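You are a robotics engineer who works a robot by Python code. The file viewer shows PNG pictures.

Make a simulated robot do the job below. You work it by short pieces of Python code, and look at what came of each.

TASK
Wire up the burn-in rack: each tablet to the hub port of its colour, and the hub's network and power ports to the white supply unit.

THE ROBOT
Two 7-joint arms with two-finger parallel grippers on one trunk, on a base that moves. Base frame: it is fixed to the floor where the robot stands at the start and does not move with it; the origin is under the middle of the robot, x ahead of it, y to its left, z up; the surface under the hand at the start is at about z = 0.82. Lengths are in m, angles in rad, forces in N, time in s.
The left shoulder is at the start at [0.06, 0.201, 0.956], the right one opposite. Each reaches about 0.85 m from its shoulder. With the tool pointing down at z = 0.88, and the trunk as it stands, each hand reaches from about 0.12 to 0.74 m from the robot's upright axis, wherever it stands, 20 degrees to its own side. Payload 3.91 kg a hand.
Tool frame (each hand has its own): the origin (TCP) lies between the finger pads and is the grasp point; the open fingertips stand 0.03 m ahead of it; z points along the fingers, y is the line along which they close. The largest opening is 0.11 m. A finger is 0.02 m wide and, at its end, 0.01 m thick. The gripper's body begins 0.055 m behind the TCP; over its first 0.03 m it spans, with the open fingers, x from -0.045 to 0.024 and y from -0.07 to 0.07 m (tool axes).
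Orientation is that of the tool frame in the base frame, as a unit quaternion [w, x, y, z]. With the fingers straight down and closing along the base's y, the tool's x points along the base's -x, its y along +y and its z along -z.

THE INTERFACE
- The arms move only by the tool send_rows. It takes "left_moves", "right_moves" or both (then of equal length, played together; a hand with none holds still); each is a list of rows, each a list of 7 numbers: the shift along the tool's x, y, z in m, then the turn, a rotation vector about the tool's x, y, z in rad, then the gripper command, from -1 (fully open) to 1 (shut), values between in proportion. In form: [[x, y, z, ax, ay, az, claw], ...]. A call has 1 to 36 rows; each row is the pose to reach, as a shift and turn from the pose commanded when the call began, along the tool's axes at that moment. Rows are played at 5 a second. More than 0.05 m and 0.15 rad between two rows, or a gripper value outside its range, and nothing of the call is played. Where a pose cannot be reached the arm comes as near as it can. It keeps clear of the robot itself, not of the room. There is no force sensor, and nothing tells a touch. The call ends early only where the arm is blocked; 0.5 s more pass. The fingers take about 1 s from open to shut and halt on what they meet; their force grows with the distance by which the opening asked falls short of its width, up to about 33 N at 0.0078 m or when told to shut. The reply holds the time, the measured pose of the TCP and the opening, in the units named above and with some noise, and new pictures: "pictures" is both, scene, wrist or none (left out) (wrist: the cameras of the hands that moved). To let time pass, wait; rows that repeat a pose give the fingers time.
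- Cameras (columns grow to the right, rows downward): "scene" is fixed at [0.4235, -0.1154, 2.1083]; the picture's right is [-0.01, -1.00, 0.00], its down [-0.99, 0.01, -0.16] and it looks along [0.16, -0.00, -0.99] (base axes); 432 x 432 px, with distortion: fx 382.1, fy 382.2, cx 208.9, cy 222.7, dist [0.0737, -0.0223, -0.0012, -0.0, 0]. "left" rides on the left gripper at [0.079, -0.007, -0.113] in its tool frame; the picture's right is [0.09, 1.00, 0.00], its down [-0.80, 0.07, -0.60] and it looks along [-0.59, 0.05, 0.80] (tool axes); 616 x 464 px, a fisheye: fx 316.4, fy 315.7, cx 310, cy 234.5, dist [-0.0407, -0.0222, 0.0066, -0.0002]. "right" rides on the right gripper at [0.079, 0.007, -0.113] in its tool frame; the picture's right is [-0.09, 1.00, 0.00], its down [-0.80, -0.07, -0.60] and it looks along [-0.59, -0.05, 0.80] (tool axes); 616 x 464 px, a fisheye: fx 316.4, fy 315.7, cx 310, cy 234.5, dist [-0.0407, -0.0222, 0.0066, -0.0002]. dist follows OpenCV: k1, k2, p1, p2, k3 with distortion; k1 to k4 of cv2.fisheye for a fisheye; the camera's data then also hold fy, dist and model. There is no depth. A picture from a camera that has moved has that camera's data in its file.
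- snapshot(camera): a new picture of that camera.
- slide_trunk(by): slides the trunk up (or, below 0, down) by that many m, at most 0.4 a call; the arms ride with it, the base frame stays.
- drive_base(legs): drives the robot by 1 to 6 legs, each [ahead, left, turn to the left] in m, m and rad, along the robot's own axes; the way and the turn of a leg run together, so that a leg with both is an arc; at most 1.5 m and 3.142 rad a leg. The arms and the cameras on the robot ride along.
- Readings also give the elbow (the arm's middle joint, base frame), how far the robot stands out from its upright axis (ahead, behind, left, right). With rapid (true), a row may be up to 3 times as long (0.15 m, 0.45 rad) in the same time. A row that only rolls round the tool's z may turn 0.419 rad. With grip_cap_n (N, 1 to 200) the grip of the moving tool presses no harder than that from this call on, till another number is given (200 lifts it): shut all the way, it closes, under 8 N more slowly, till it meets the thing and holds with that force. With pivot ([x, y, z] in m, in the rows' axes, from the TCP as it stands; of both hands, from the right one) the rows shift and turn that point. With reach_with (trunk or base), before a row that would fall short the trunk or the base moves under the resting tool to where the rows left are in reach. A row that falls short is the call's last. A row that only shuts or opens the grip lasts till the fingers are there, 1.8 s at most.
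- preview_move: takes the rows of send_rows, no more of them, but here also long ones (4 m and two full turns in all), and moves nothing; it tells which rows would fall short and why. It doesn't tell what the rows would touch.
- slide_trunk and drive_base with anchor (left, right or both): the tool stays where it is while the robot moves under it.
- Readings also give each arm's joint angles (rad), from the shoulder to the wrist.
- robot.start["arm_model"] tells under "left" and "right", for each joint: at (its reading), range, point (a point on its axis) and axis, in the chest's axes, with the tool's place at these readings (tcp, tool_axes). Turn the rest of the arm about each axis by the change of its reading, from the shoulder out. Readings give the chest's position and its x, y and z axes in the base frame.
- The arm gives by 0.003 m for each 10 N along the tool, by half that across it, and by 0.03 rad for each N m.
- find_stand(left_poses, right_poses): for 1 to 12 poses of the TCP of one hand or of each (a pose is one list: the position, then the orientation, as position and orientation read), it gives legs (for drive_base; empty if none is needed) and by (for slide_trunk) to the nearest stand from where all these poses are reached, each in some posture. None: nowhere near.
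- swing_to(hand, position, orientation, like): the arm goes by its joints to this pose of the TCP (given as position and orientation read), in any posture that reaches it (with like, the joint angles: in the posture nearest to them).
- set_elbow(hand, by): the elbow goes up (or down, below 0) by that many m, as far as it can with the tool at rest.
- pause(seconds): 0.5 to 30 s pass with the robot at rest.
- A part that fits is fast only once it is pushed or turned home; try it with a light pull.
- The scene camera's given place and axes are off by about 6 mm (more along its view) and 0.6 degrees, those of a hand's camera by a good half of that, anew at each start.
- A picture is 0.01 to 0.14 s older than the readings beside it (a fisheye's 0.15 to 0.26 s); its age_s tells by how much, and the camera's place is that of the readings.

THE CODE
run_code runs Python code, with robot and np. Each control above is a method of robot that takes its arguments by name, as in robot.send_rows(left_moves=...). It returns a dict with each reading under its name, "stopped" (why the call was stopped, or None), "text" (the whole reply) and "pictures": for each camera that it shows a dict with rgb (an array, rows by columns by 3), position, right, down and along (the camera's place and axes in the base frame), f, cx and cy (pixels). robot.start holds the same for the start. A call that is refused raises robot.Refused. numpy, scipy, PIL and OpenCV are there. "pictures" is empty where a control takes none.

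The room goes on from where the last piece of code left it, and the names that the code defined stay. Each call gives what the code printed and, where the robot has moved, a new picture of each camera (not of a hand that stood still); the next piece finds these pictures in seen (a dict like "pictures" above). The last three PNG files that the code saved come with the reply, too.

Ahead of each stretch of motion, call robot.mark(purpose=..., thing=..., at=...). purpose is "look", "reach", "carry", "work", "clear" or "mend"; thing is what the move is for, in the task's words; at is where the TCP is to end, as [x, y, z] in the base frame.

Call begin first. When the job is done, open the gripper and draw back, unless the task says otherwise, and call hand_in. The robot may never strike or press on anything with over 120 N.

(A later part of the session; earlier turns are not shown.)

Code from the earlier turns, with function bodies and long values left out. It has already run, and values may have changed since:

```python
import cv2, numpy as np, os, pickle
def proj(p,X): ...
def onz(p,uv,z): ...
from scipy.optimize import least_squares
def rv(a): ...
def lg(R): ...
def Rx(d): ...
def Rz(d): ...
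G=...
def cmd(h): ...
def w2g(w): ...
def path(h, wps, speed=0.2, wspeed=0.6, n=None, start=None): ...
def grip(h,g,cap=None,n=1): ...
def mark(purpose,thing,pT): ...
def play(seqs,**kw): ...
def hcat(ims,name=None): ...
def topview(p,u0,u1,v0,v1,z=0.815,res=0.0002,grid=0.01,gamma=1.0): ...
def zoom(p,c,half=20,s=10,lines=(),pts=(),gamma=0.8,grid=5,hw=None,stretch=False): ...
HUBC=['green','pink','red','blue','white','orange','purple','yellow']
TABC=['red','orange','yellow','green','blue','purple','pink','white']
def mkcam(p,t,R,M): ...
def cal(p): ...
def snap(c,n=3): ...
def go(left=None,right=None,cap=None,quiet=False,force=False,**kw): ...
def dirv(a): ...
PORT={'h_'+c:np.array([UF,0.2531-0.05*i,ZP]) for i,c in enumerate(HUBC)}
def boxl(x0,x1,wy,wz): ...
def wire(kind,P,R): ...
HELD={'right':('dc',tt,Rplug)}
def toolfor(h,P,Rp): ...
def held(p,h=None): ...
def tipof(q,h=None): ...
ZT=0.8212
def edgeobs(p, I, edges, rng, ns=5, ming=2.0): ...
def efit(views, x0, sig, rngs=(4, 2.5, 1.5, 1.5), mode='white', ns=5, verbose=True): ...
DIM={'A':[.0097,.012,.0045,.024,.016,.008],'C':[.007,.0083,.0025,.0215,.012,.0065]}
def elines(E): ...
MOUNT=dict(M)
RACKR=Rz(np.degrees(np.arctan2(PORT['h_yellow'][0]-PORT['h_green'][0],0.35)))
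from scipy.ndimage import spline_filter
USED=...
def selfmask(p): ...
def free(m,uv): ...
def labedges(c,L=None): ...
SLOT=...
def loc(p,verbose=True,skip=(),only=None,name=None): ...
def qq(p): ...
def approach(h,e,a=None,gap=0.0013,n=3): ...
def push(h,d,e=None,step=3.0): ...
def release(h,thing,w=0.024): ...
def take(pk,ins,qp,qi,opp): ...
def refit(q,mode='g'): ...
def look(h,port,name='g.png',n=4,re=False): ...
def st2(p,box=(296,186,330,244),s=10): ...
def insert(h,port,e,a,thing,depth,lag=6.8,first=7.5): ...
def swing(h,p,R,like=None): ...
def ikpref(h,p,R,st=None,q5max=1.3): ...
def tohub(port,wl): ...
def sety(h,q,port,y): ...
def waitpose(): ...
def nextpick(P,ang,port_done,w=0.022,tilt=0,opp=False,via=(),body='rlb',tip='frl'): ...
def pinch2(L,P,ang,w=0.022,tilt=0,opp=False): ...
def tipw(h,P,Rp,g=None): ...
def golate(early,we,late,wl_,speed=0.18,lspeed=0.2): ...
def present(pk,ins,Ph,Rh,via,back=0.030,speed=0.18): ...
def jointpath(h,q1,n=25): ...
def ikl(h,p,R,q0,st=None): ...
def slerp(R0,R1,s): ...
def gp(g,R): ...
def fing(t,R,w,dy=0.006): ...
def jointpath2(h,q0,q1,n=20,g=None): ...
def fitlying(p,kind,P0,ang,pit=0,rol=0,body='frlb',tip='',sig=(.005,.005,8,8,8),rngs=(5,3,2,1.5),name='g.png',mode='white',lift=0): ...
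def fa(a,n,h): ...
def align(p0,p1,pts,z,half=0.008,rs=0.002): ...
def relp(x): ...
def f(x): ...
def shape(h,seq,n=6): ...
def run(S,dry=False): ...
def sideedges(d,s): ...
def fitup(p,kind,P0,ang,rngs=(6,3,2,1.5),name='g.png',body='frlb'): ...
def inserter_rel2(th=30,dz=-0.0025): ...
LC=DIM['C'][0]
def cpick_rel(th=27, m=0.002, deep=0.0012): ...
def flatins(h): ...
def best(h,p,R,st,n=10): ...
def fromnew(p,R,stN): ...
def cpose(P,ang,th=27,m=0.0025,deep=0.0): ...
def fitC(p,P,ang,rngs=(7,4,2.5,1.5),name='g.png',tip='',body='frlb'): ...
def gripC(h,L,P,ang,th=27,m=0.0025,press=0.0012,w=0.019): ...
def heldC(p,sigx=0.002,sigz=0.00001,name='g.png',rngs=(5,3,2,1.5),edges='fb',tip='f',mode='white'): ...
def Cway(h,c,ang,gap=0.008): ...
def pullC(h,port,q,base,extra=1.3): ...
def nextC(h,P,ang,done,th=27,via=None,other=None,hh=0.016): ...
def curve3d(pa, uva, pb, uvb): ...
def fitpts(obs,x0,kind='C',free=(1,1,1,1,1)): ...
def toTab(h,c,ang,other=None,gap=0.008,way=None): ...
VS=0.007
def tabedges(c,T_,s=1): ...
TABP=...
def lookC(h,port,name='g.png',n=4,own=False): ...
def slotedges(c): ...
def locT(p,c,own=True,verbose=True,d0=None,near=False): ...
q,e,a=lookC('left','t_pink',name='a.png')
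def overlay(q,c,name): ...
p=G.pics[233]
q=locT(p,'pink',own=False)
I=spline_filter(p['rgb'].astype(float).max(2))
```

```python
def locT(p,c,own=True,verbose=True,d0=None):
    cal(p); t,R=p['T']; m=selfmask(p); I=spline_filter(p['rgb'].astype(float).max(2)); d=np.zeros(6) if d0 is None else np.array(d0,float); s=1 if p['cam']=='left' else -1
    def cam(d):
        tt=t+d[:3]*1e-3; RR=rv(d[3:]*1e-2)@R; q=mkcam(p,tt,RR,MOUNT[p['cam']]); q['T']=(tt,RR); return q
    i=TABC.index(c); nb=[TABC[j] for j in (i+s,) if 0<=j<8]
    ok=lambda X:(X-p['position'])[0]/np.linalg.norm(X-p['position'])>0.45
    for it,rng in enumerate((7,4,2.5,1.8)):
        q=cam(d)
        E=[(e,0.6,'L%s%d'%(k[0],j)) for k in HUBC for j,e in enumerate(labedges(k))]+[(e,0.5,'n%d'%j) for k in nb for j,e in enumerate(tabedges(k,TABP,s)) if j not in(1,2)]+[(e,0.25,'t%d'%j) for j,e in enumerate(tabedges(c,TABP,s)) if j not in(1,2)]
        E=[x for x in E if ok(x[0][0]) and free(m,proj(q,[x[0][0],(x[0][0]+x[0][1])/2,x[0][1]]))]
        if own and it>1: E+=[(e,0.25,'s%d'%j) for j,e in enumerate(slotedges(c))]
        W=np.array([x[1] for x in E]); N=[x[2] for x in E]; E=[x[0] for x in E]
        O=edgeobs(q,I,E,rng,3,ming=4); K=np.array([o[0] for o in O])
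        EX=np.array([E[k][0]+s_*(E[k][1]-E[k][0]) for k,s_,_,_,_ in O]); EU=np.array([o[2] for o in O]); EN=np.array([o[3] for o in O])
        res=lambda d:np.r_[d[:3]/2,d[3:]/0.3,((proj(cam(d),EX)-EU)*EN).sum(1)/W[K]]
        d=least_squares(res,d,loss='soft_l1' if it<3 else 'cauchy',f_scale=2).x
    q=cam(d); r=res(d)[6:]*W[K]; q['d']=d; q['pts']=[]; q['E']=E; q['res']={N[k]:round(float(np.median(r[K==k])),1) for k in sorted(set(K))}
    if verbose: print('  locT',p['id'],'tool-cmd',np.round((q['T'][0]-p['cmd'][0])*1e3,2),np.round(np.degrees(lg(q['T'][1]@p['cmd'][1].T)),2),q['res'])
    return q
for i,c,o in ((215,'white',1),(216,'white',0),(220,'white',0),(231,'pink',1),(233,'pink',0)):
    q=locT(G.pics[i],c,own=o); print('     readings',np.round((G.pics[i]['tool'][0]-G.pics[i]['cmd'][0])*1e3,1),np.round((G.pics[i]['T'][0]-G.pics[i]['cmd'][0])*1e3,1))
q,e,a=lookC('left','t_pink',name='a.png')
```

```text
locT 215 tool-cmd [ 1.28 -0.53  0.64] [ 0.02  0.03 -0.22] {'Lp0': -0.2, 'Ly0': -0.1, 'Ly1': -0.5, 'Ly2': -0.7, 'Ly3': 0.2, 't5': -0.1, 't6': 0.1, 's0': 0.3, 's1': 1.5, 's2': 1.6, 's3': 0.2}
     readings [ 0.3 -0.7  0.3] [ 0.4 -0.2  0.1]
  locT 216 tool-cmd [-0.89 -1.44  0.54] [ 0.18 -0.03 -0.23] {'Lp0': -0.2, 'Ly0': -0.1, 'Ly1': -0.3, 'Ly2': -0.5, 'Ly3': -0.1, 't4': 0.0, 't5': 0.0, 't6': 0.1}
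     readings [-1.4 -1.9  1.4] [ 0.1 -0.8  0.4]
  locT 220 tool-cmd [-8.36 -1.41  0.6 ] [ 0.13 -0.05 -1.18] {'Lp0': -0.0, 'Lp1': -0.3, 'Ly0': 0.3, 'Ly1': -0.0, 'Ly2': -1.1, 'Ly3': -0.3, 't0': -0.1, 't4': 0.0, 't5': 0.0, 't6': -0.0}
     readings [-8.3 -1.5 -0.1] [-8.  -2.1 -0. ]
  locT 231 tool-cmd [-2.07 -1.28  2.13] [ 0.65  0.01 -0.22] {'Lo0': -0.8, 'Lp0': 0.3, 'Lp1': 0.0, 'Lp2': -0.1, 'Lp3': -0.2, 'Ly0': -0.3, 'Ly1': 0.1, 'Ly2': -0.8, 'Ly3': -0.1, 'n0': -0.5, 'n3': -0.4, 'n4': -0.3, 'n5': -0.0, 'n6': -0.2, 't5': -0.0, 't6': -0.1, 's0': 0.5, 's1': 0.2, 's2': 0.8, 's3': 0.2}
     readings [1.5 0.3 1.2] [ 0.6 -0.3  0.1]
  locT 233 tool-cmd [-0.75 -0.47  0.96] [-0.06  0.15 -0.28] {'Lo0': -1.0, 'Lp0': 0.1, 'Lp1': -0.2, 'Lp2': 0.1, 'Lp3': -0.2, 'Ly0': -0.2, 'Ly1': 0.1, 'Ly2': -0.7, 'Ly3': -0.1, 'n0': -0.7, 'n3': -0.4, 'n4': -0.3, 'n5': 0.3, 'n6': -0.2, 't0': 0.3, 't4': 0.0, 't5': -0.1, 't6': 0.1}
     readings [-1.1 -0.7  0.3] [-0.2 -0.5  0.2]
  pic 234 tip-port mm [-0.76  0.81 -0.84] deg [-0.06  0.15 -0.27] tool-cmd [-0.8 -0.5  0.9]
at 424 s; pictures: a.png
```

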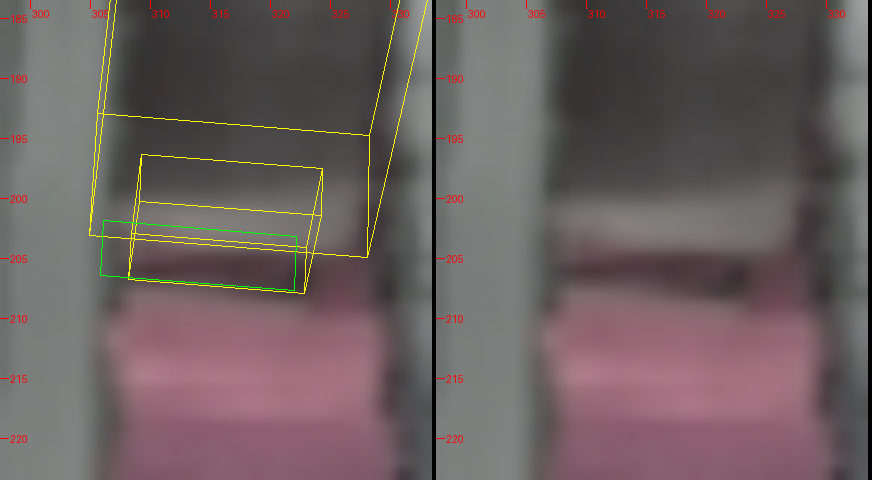

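```python
def tabedges(c,T_,s=1):
    hf,zt,us,zs1,zs0=T_; P=PORT['t_'+c]; E=[]
    X=lambda v,z,du=0:np.array([P[0]+du,P[1]+v,z])
    E.append((X(-s*hf,0.897),X(-s*hf,0.917),X(0,0.9),1)); E.append((X(-s*hf,1.01),X(-s*hf,1.03),X(0,1.0),0))
    E.append((X(-0.003,zt),X(0.003,zt),X(0,1.0),0))
    if s==1:
        C=X(VS,0.96,0.05)
        E.append((X(VS,0.898,us),X(VS,0.909,us),C,-1)); E.append((X(VS,1.014,us),X(VS,zs1-0.003,us),C,-1))
        E.append((X(VS,zs1,us+0.003),X(VS,zs1,us+0.022),C,-1)); E.append((X(VS,zs0,us+0.002),X(VS,zs0,us+0.011),C,-1))
    return E
for i,c,o in ((215,'white',1),(216,'white',0),(220,'white',0),(231,'pink',1),(233,'pink',0)): q=locT(G.pics[i],c,own=o)
base=((q['T'][0]-cmd('left')[0])@RACKR)[0]*1e3
push('left',5.5,np.array([0,0.0005,-0.0005]),step=2.5); q,e,a=lookC('left','t_pink',name='a.png')
```

```text
locT 215 tool-cmd [ 0.69 -0.63  0.63] [ 0.08 -0.09 -0.21] {'Lp0': -0.0, 'Ly0': -0.3, 'Ly1': -0.3, 'Ly2': -1.0, 'Ly3': -0.1, 't0': 0.1, 't3': -0.2, 't4': 0.0, 't5': -0.1, 't6': 0.0, 's0': 0.9, 's1': 0.8, 's2': 1.6, 's3': 0.3}
  locT 216 tool-cmd [-0.86 -1.42  0.48] [ 0.14 -0.04 -0.26] {'Lp0': -0.1, 'Ly0': -0.1, 'Ly1': -0.3, 'Ly2': -0.6, 'Ly3': -0.1, 't0': 0.1, 't3': -0.3, 't4': 0.1, 't5': -0.0, 't6': 0.0}
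  locT 220 tool-cmd [-8.41 -1.41  0.59] [ 0.12 -0.05 -1.18] {'Lp0': 0.0, 'Lp1': -0.3, 'Ly0': 0.4, 'Ly1': 0.1, 'Ly2': -1.1, 'Ly3': -0.4, 't0': -0.1, 't3': -0.2, 't4': 0.1, 't5': 0.1, 't6': -0.0}
  locT 231 tool-cmd [-1.92 -1.14  2.11] [ 0.65  0.   -0.34] {'Lo0': -1.0, 'Lp0': 0.1, 'Lp1': -0.1, 'Lp2': 0.1, 'Lp3': -0.1, 'Ly0': -0.3, 'Ly1': 0.1, 'Ly2': -0.7, 'Ly3': -0.1, 'n0': -0.7, 'n3': -0.3, 'n4': -0.4, 'n5': -0.0, 'n6': -0.2, 't0': 0.4, 't3': -0.1, 't4': -0.0, 't5': -0.0, 't6': -0.1, 's0': 0.4, 's1': 0.3, 's2': 0.7, 's3': 0.2}
  locT 233 tool-cmd [-0.72 -0.47  0.88] [-0.09  0.14 -0.3 ] {'Lo0': -0.9, 'Lp0': 0.1, 'Lp1': -0.2, 'Lp2': 0.0, 'Lp3': -0.2, 'Ly0': -0.1, 'Ly1': 0.1, 'Ly2': -0.7, 'Ly3': -0.1, 'n0': -0.7, 'n3': -0.3, 'n4': -0.4, 'n5': 0.3, 'n6': -0.2, 't0': 0.3, 't3': -0.2, 't4': 0.1, 't5': -0.1, 't6': 0.0}
  pic 235 tip-port mm [ 0.52  0.68 -0.9 ] deg [-0.01  0.   -0.41] tool-cmd [-4.9 -0.   0.3]
at 425 s; pictures: scene, a.png
```

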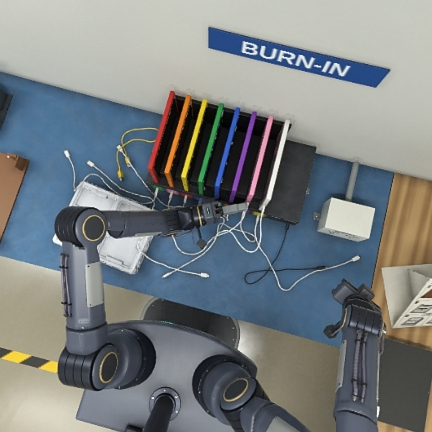

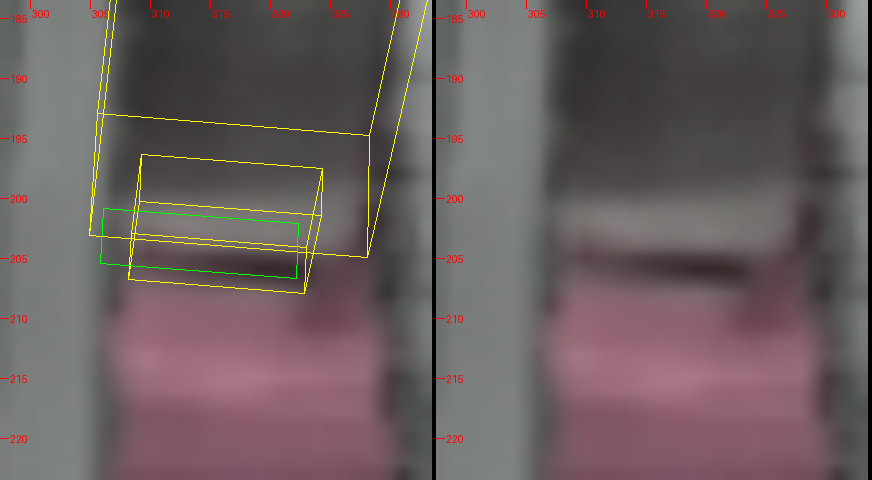

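```python
push('left',2.5,step=2.5); q,e,a=lookC('left','t_pink',name='a.png')
```

```text
pic 236 tip-port mm [ 1.54  0.65 -0.76] deg [-0.08 -0.   -0.71] tool-cmd [-6.2  0.1  0.4]
at 425 s; pictures: scene, a.png
```

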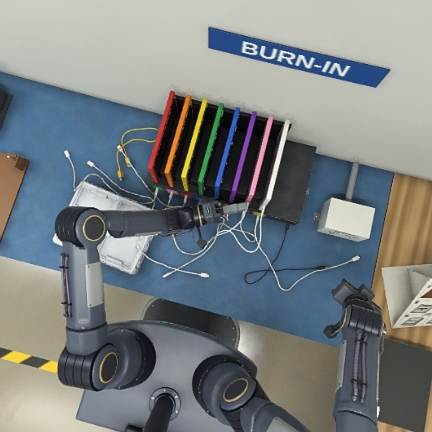

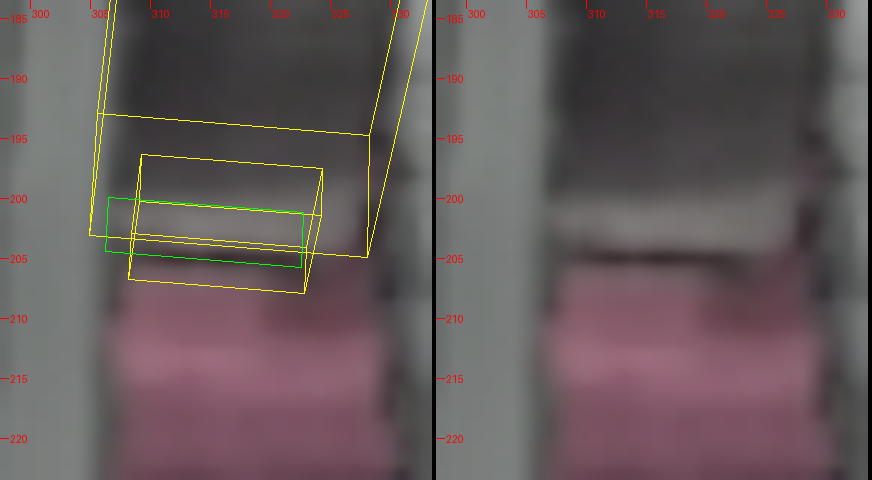

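```python
push('left',5.0,np.array([0,-0.0006,0.0005]),step=2.5); q,e,a=lookC('left','t_pink',name='a.png')
```

```text
pic 237 tip-port mm [ 5.57  0.54 -0.75] deg [-0.22 -0.07 -0.93] tool-cmd [-7.1 -0.5  0.8]
at 426 s; pictures: scene, left, a.png
```

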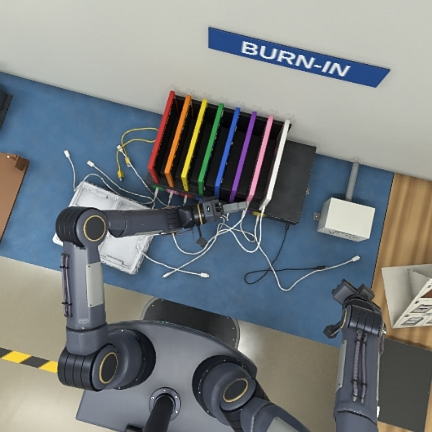

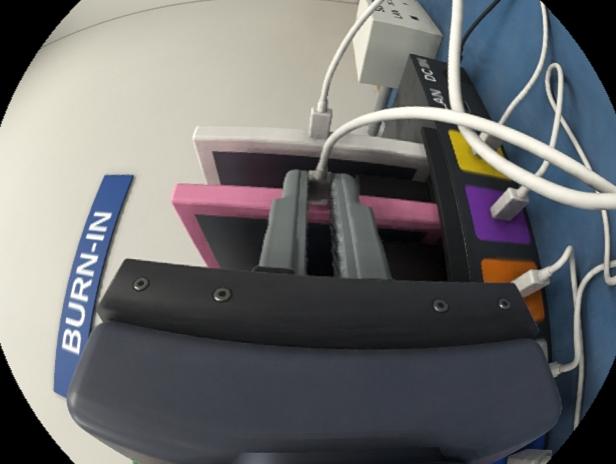

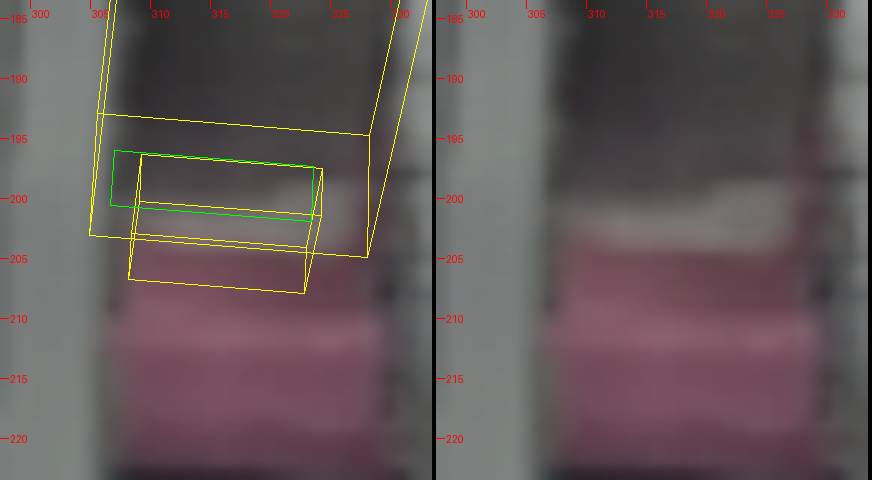

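```python
push('left',3.0,step=3); q,e,a=lookC('left','t_pink',name=None)
q,e,a=pullC('left','t_pink',q,base,extra=1.3)
qw=locT(G.pics[221],'white',own=False,verbose=False); print('white at home', (qw['T'][0]+qw['T'][1]@np.array([-0.0152,0,0.0391])-PORT['t_white'])*1e3)
S=snap('scene',5); topview(S,0.70,0.34,0.28,-0.25,z=ZT+0.005,res=0.0004,grid=0.02).save('b.png')
```

```text
pic 238 tip-port mm [ 5.53  0.59 -0.74] deg [-0.21 -0.06 -1.27] tool-cmd [-10.   -0.3   0.8]
  pic 239 tip-port mm [ 5.58  0.54 -0.79] deg [-0.19 -0.03 -0.66] tool-cmd [ 0.3 -0.6  0.8]
white at home [ 6.9022 -0.0825 -0.2701]
at 427 s; pictures: scene, b.png
```

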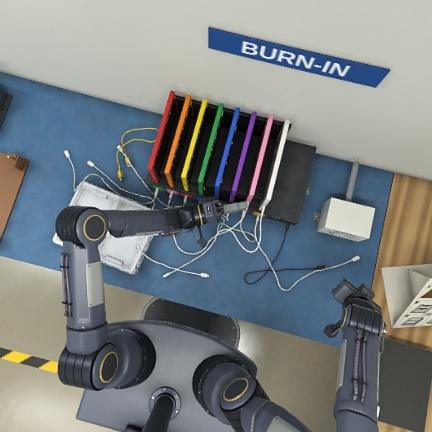

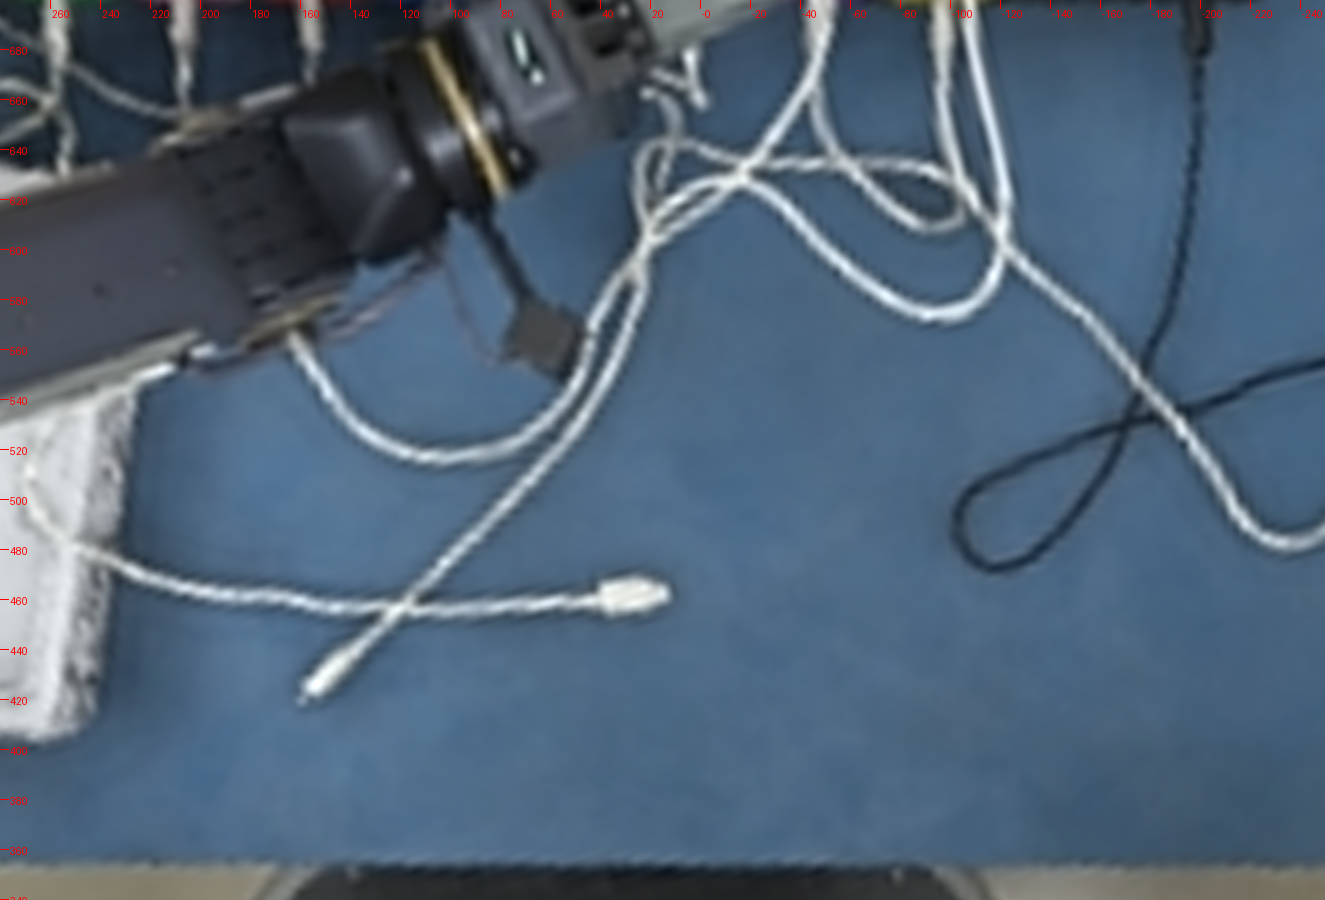

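```python
USED.add('t_pink')
def nextC(h,P,ang,done,th=27,via=None,other=None,hh=0.016,zvia=1.01):
    pg,Rg=cpose(P,ang,th); w=[]
    if done:
        w=[release(h,'USB-C plug in the %s tablet'%done,0.022)]; w[0]=(w[0][0]+[-0.006,0,0],w[0][1])
    p0,R0=w[0] if w else cmd(h)
    if via is None:
        m=0.5*(p0+pg); m[2]=zvia; m[0]=min(m[0],0.60)
        via=[(m,slerp(R0,Rg,0.5)),(pg+[0,0,0.09],slerp(R0,Rg,0.92))]
    mark('reach','USB-C plug of the next white cable',pg)
    go(**{h:w+via+[(pg+[0,0,hh],Rg,w2g(0.022))]},**(other or {}),wspeed=0.68)
    L=snap(h,5); P,ang=fitC(L,P,ang,name=None)
    zoom(L,proj(L,P-0.014*dirv(ang))[0],34,9,hw=34,lines=wire('C',P,Rz(ang)@Rx(90)),grid=10).save('a.png')
    return L,P,ang
L,Pc,ac=nextC('left',(0.4625,0.0125),-86,'pink')
```

```text
clear:  left {'finger-tablets': (np.float64(8.5), 0), 'body-tablets': (np.float64(16.2), 0), 'finger-table': (np.float64(16.0), 18)}
left t=432.0 p [0.4594 0.0427 0.869 ] err mm [-0.9 -1.4  0.5] deg [ 0.03  0.04 -0.09] w 0.0223 elb [0.43 0.27 1.33] q [-0.18  0.88  0.1   2.18  0.73  0.04 -1.99]
fit [  0.463    0.0124   0.8244 -84.0807] sd [0.0004 0.0002 0.     1.1839] n 11 edge res {'0.1': -1.46, '0.2': -0.08, '0.3': -0.02}
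at 432 s; pictures: scene, left, a.png
```

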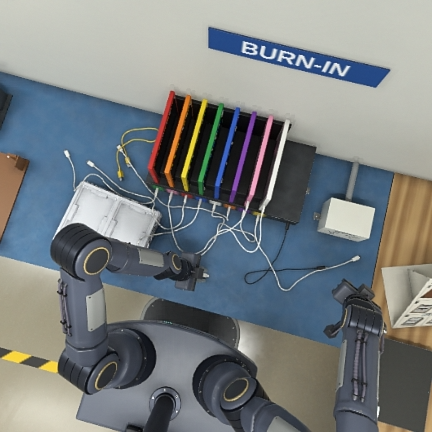

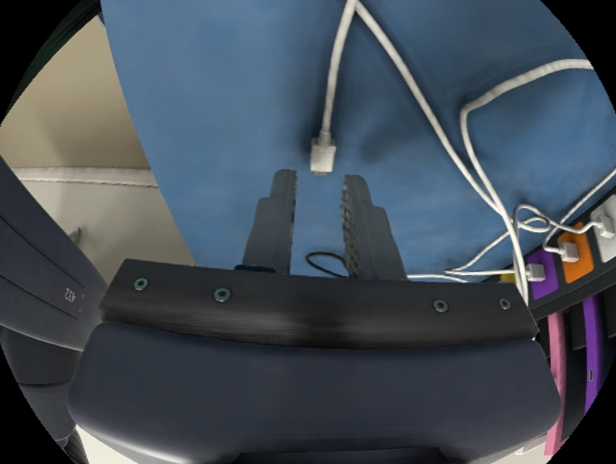

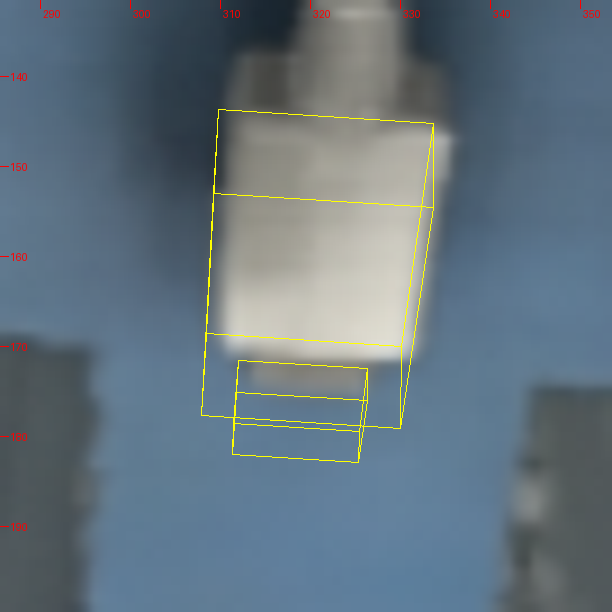

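```python
def fromfront(p,uv,ang):
    c=onz(p,[uv],ZT+DIM['C'][5])[0]; return c+LC*dirv(ang)
Pc,ac=fitC(L,fromfront(L,(321,171.3),-86),-86,rngs=(2.5,1.5),name=None)
zoom(L,proj(L,Pc-0.014*dirv(ac))[0],34,9,hw=34,lines=wire('C',Pc,Rz(ac)@Rx(90)),grid=10).save('b.png')
rel=gripC('left',L,Pc,ac,press=0.0015)
L=snap('left',5); x=heldC(L,name='a.png'); print(HELD['left'][1],L['T'][0]-L['cmd'][0])
```

```text
fit [  0.4618   0.0189   0.8244 -86.514 ] sd [0.0003 0.0001 0.     1.2785] n 18 edge res {'0.0': -0.14, '0.1': -0.92, '0.2': -0.33, '0.3': -0.42}
left t=434.3 p [0.4598 0.0489 0.8514] err mm [-0.4 -2.4  0.9] deg [ 0.11  0.01 -0.07] w 0.0113 elb [0.45 0.28 1.31] q [-0.11  0.93  0.14  2.16  0.69  0.   -2.02]
fit [0.003 0.   ] sd [0.0001 0.    ] n 12 edge res {'0.0': 0.4, '0.1': -0.09, '0.2': -0.11}
[-0.0182  0.      0.0407] [-0.0002 -0.0014  0.0003]
at 434 s; pictures: scene, left, b.png, a.png
```

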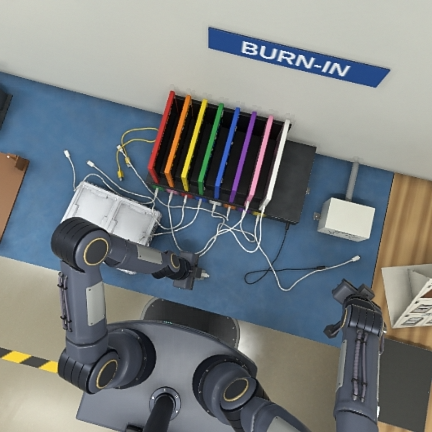

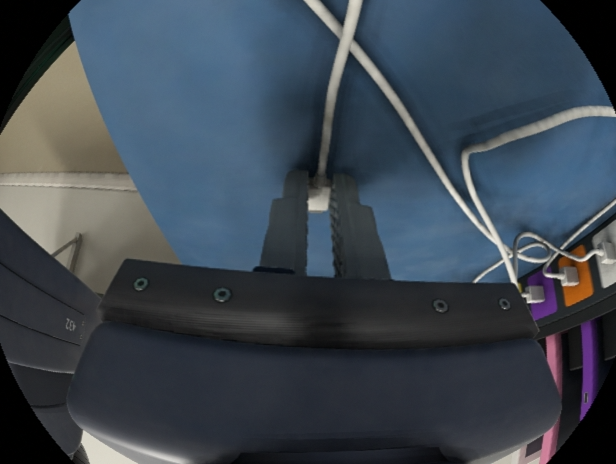

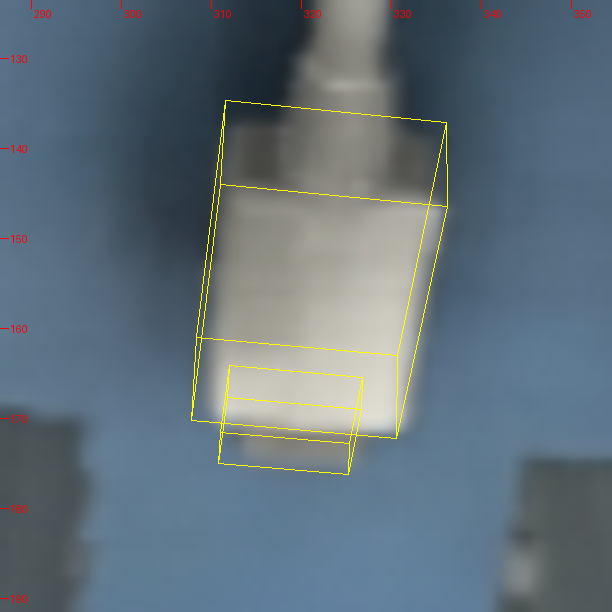

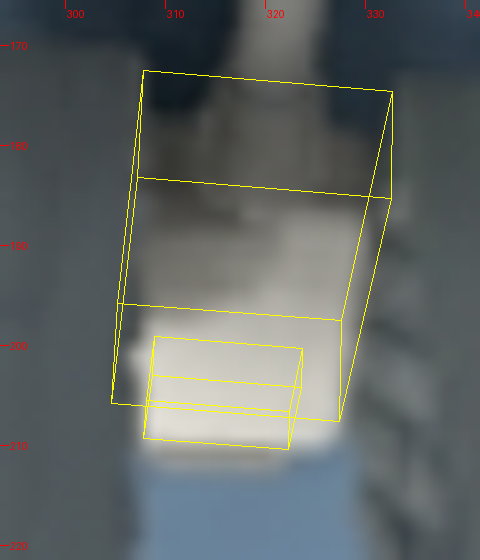

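```python
LP=[p for p in G.pics if p.get('cam')=='left'][-2:]
for p in LP: print(p['id'],p['cmd'][0],p['tool'][0],p['T'][0],p['raw']['position'],p['position'],p.get('age_s'))
hcat([topview(p,0.66,0.33,0.16,-0.16,z=ZT+0.002,res=0.0005,grid=0.02) for p in LP],'a.png')
for p in LP: q=loc(p)
S=snap('scene',5); topview(S,0.70,0.34,0.28,-0.25,z=ZT+0.005,res=0.0004,grid=0.02).save('b.png')
```

```text
241 [0.4603 0.0442 0.8685] [0.4594 0.0427 0.869 ] [0.46   0.0433 0.8689] [0.4449 0.1631 0.9348] [0.4423 0.1587 0.933 ] 0.2
242 [0.4601 0.0514 0.8505] [0.4598 0.0489 0.8514] [0.4599 0.05   0.8508] [0.4455 0.1692 0.9159] [0.4432 0.1655 0.9149] 0.199
loc 241 left tool-cmd [-2.03 -1.72  3.41] [-0.07 -0.01 -0.13] {} edges 32 med 0.09
loc 242 left tool-cmd [-0.1  -2.01  0.77] [ 0.07  0.03 -0.05] {} edges 21 med 0.08
at 434 s; pictures: a.png, b.png
```

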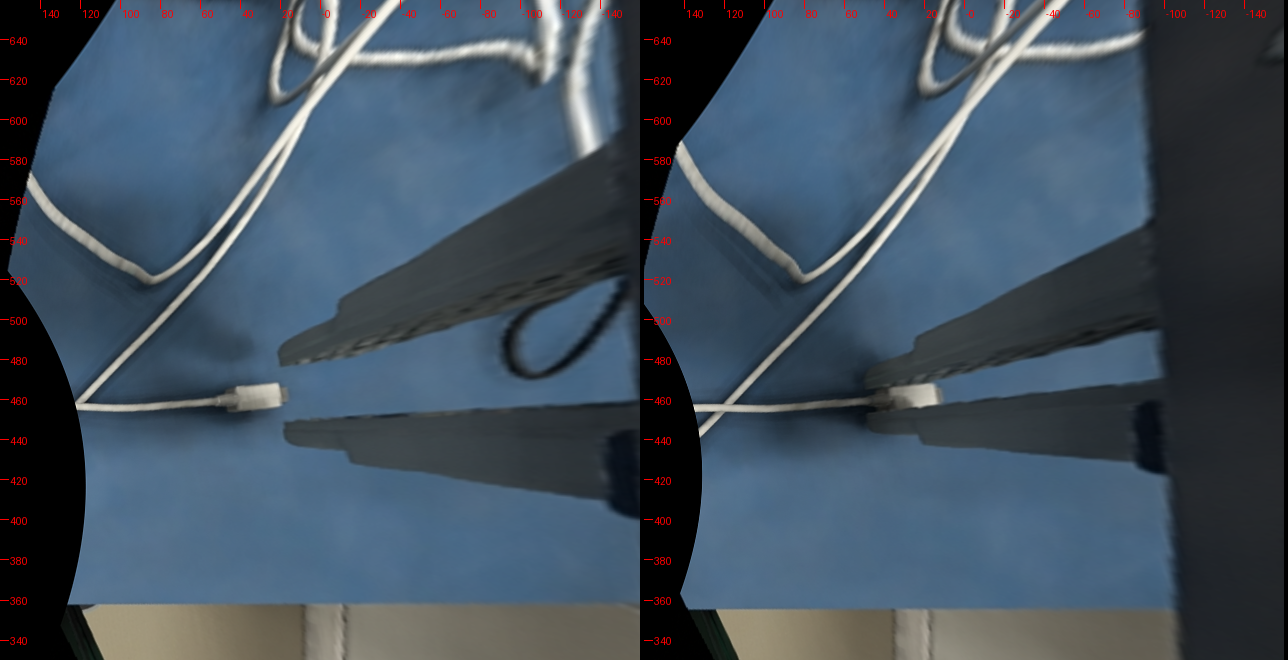

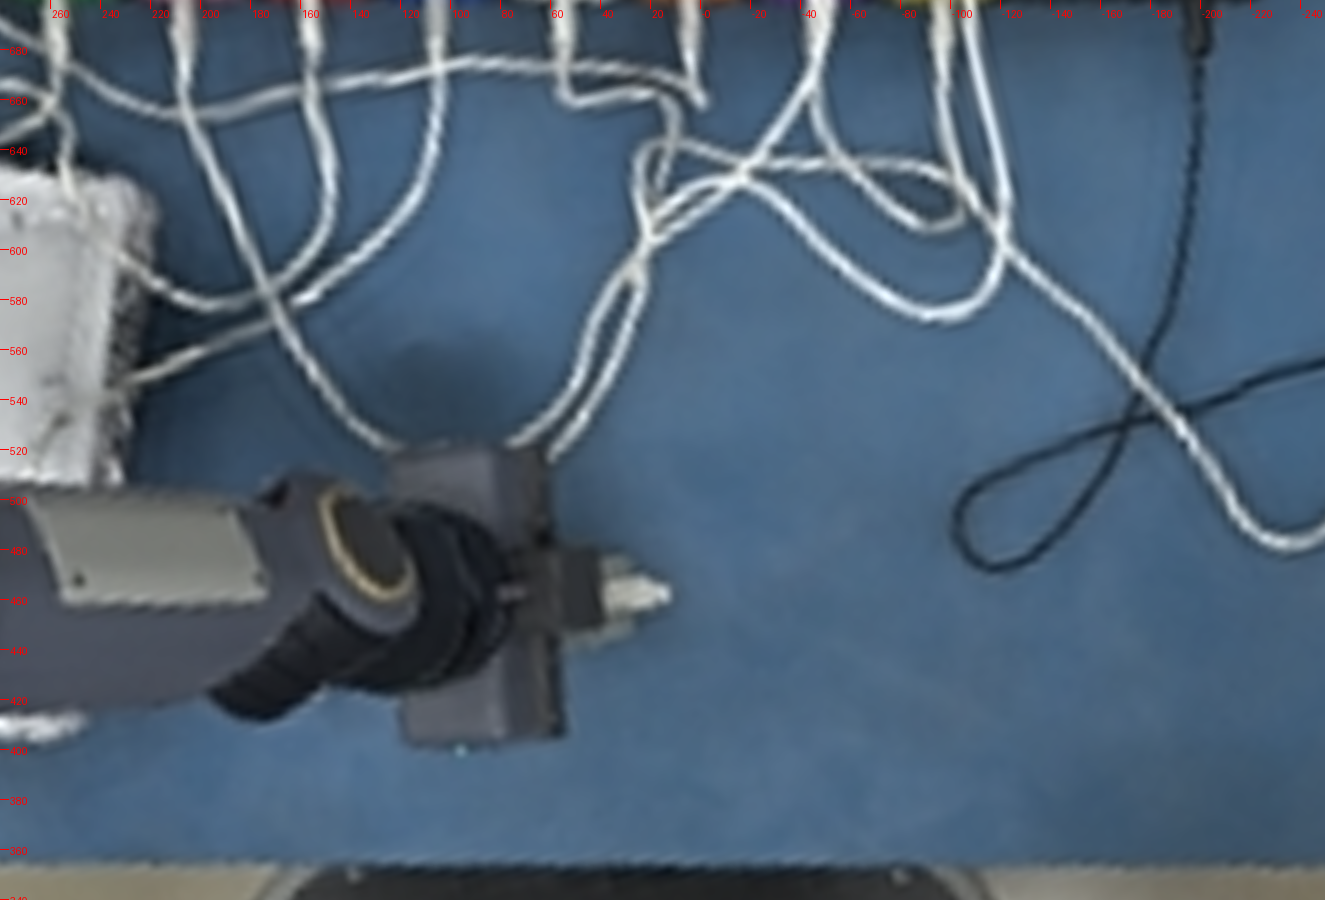

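```python
p0,R0=cmd('left'); d=dirv(ac)
mark('mend','USB-C plug of the blue cable, gripped too far back',p0+0.0065*d)
play({'left':[(p0+[0,0,0.002],R0,w2g(0.017)),(p0+[0,0,0.0025]+0.0035*d,R0,w2g(0.017)),(p0+[0,0,0.002]+0.0065*d,R0,w2g(0.017)),(p0+0.0065*d,R0,w2g(0.017))]})
grip('left',1.0)
HELD['left']=('C',rel[0].copy(),rel[1]@Rx(90))
L=snap('left',5); x=heldC(L,name='a.png'); print(HELD['left'][1]); q=loc(L)
```

```text
left t=436.4 p [0.4614 0.0439 0.8521] err mm [ 0.9 -1.   1.6] deg [ 0.1  -0.01 -0.16] w 0.0113 elb [0.45 0.28 1.31] q [-0.12  0.94  0.14  2.15  0.69  0.   -2.01]
fit [ 0.0016 -0.    ] sd [0.0001 0.    ] n 14 edge res {'0.0': -0.1, '0.1': -0.57, '0.2': -0.07}
[-0.017   0.      0.0401]
loc 244 left tool-cmd [0.57 0.35 0.76] [ 0.05  0.01 -0.08] {} edges 21 med 0.09
at 437 s; pictures: scene, left, a.png
```

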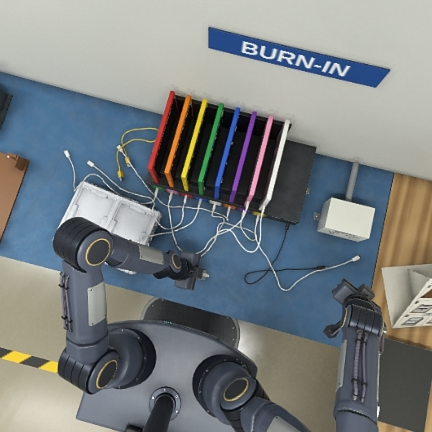

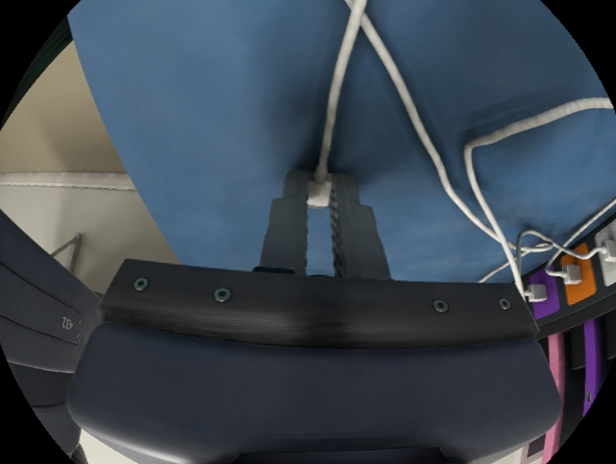

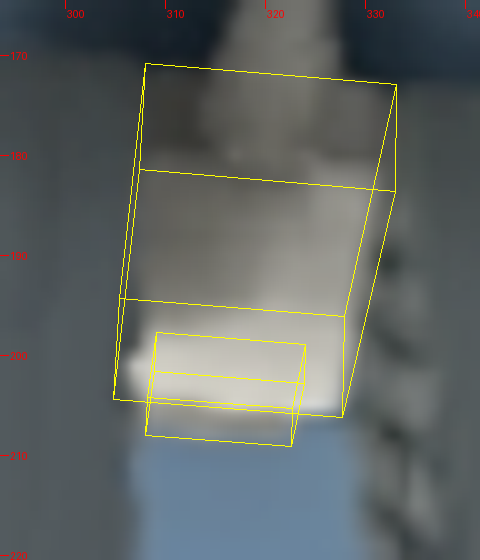

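```python
def toTab(h,c,ang,other=None,gap=0.008,way=None):
    wl=way or Cway(h,c,ang,gap)
    S={h:shape(h,path(h,wl,speed=0.2,wspeed=0.68),3)}
    if other:
        for k,w in other.items(): S[k]=path(k,w,n=len(S[h]))
    mark('carry','USB-C plug to the %s tablet'%c,toolfor(h,PORT['t_'+c]+[0.006,0,0],RACKR)[0])
    run(S)
    return lookC(h,'t_'+c,name='a.png',n=5,own=True)
q,e,a=toTab('left','blue',ac,gap=0.008); print(q['res'])
```

```text
left {'finger-table': (np.float64(2.5), 0), 'finger-tablets': (np.float64(16.5), 20)}
left t=442.1 p [0.6675 0.0843 0.9656] err mm [1.6 1.5 0.4] deg [ 0.18 -0.02 -0.14] w 0.0113 elb [0.47 0.33 1.26] q [ 0.11  1.07 -0.1   1.72  1.81  1.24 -1.35]
  pic 245 tip-port mm [-7.32 -0.25  1.39] deg [ 0.26  0.02 -0.17] tool-cmd [ 0.8 -0.2  1.5]
{'Lb0': -0.6, 'Lw0': 0.5, 'Lw1': -0.1, 'Lw2': -0.4, 'Lw3': 0.1, 'Lo0': -0.3, 'Lo1': -0.1, 'Lo2': -0.3, 'Lo3': 0.1, 'Lp0': 0.1, 'Lp1': -0.1, 'Lp2': -0.1, 'Lp3': 0.0, 'Ly0': 0.3, 'Ly1': -0.1, 'Ly2': -0.3, 'Ly3': -0.0, 'n0': -0.3, 'n3': -0.6, 'n4': -0.3, 'n5': 0.2, 'n6': -0.0, 't0': 0.2, 't3': -0.3, 't4': 0.1, 't5': -0.0, 't6': -0.1, 's0': 0.2, 's1': 0.8, 's2': 0.5, 's3': 1.3}
at 442 s; pictures: scene, left, a.png
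```

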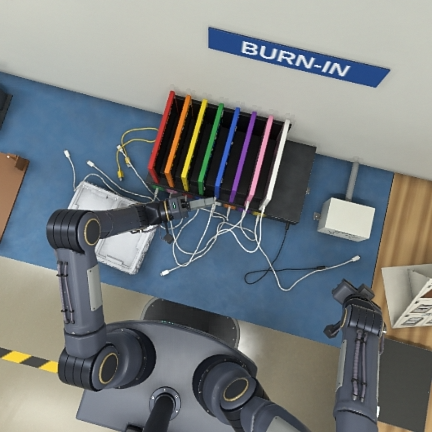

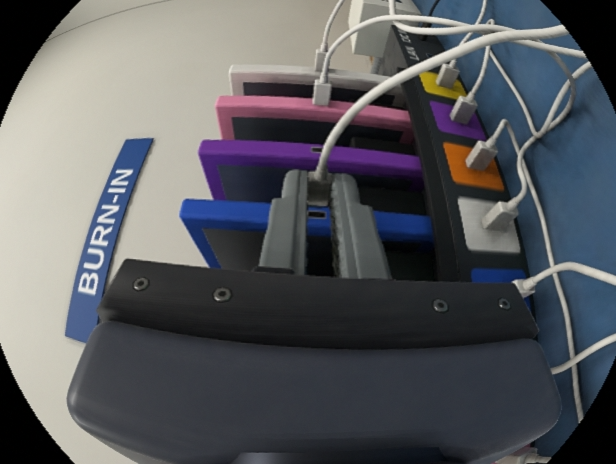

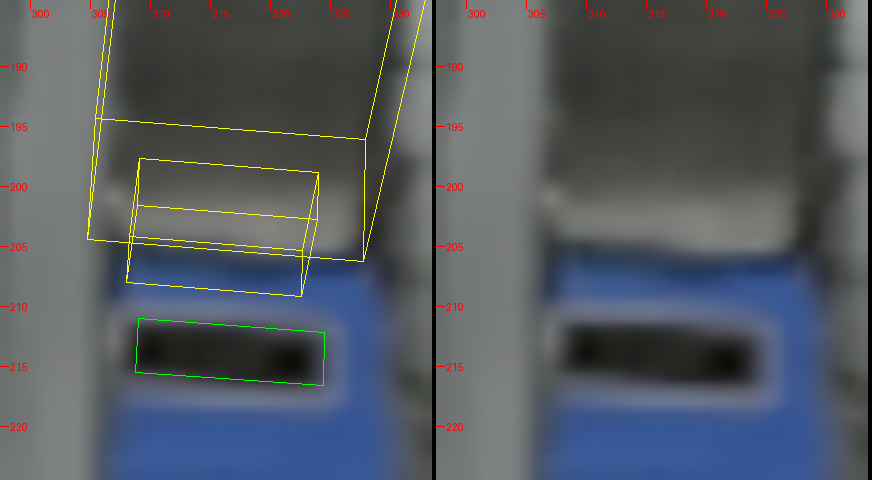

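```python
def insC(h,c,e,ref=(0.0002,-0.0002),first=5.5):
    port='t_'+c; ref=np.array([0,*ref])
    mark('work','USB-C plug into the %s tablet'%c,toolfor(h,PORT[port]+[0.006,0,0],RACKR)[0])
    approach(h,e-ref,None,gap=0.002); q,e,a=lookC(h,port,name='a.png')
    if np.hypot(*(e-ref)[1:])>0.001:
        approach(h,e-ref,None,gap=min(0.002,-e[0]),n=1); q,e,a=lookC(h,port,name='a.png')
    base=((q['T'][0]-cmd(h)[0])@RACKR)[0]*1e3
    push(h,-e[0]*1e3+first,e-ref,step=2.5); q,e,a=lookC(h,port,name='b.png')
    return q,e,base
def homeC(h,c,q,e,base,lag=7.5):
    port='t_'+c; lagnow=base-((q['T'][0]-cmd(h)[0])@RACKR)[0]*1e3
    push(h,6.5-e[0]*1e3+lag-lagnow,step=2.5); q,e,a=lookC(h,port,name='c.png')
    if e[0]>0.0048: q,e,a=pullC(h,port,q,base,extra=1.3); return q,e,True
    return q,e,False
q,e,base=insC('left','blue',e)
if e[0]>0.001: q,e,ok=homeC('left','blue',q,e,base)
```

```text
pic 246 tip-port mm [-3.17  0.49 -0.98] deg [ 0.13 -0.02 -0.3 ] tool-cmd [-0.3  0.2  0.7]
  pic 247 tip-port mm [ 2.03 -0.53 -0.51] deg [ 0.13  0.01 -0.72] tool-cmd [-3.6 -0.3  0.4]
  pic 248 tip-port mm [ 7.42 -0.64 -0.37] deg [-0.2  -0.01 -1.11] tool-cmd [-6.7 -0.2  0.3]
  pic 249 tip-port mm [ 7.22 -0.45 -0.42] deg [-0.14 -0.05 -0.15] tool-cmd [ 0.3 -0.6  0.3]
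at 446 s; pictures: scene, left, a.png, b.png, c.png
```

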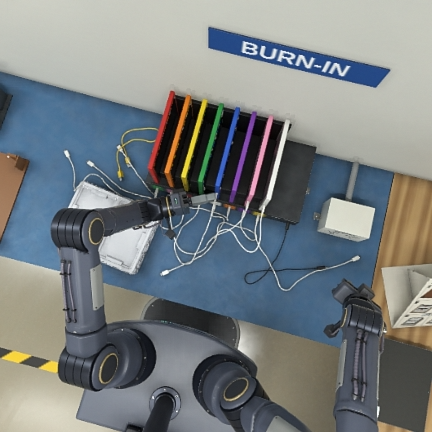

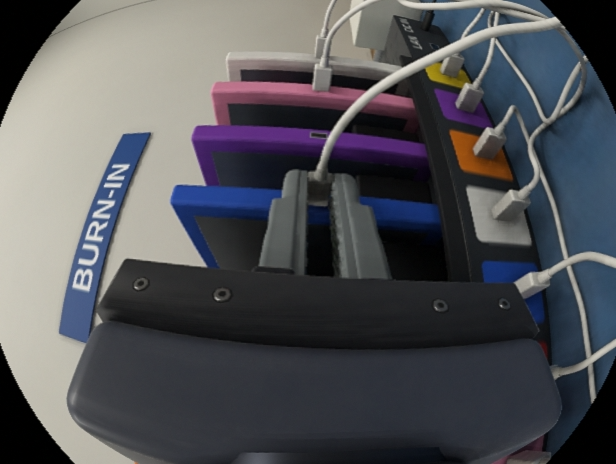

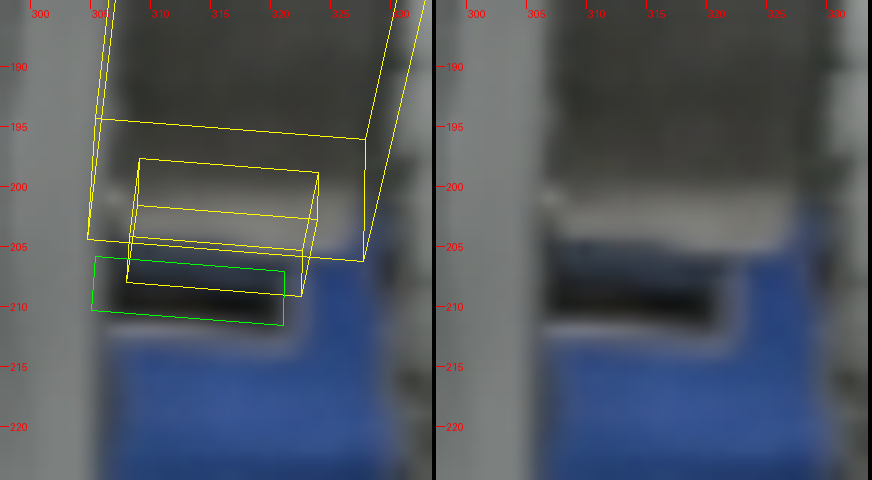

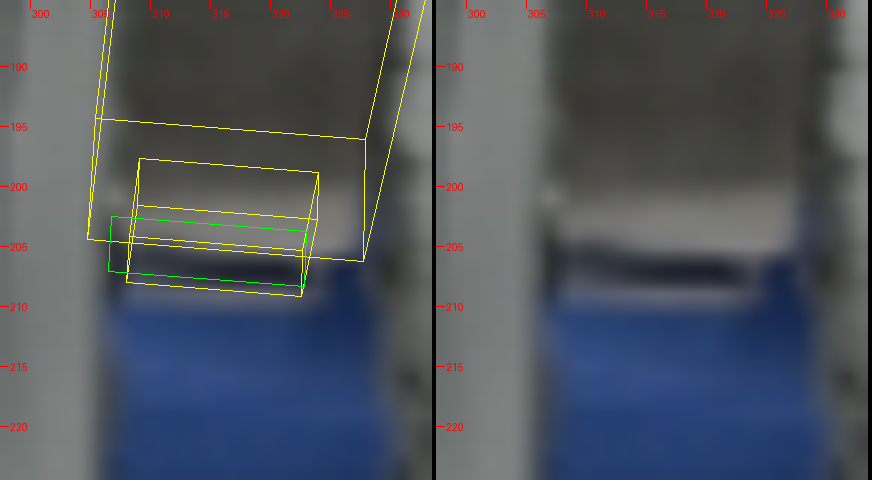

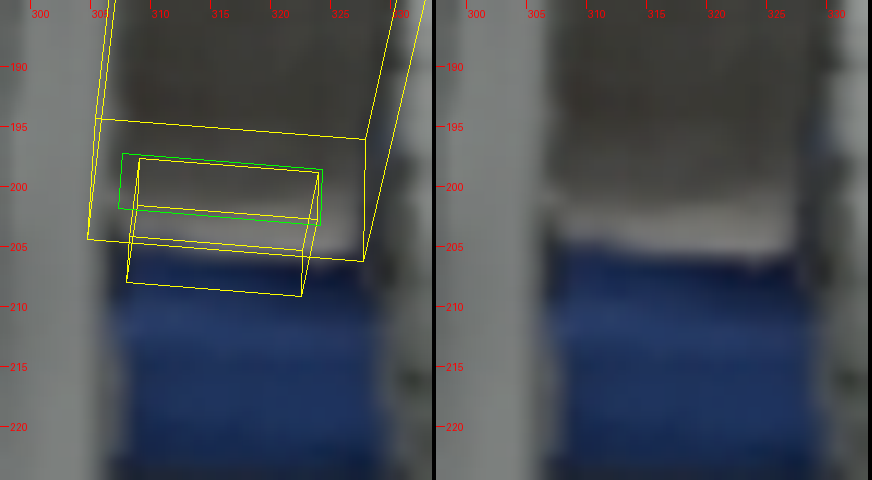

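```python
USED.add('t_blue')
S=snap('scene',6); topview(S,0.70,0.34,0.34,-0.20,z=ZT+0.005,res=0.0004,grid=0.02).save('a.png')
topview(S,0.95,0.58,0.68,0.24,z=ZT+0.005,res=0.0004,grid=0.02).save('b.png')
```

```text
at 446 s; pictures: a.png, b.png
```

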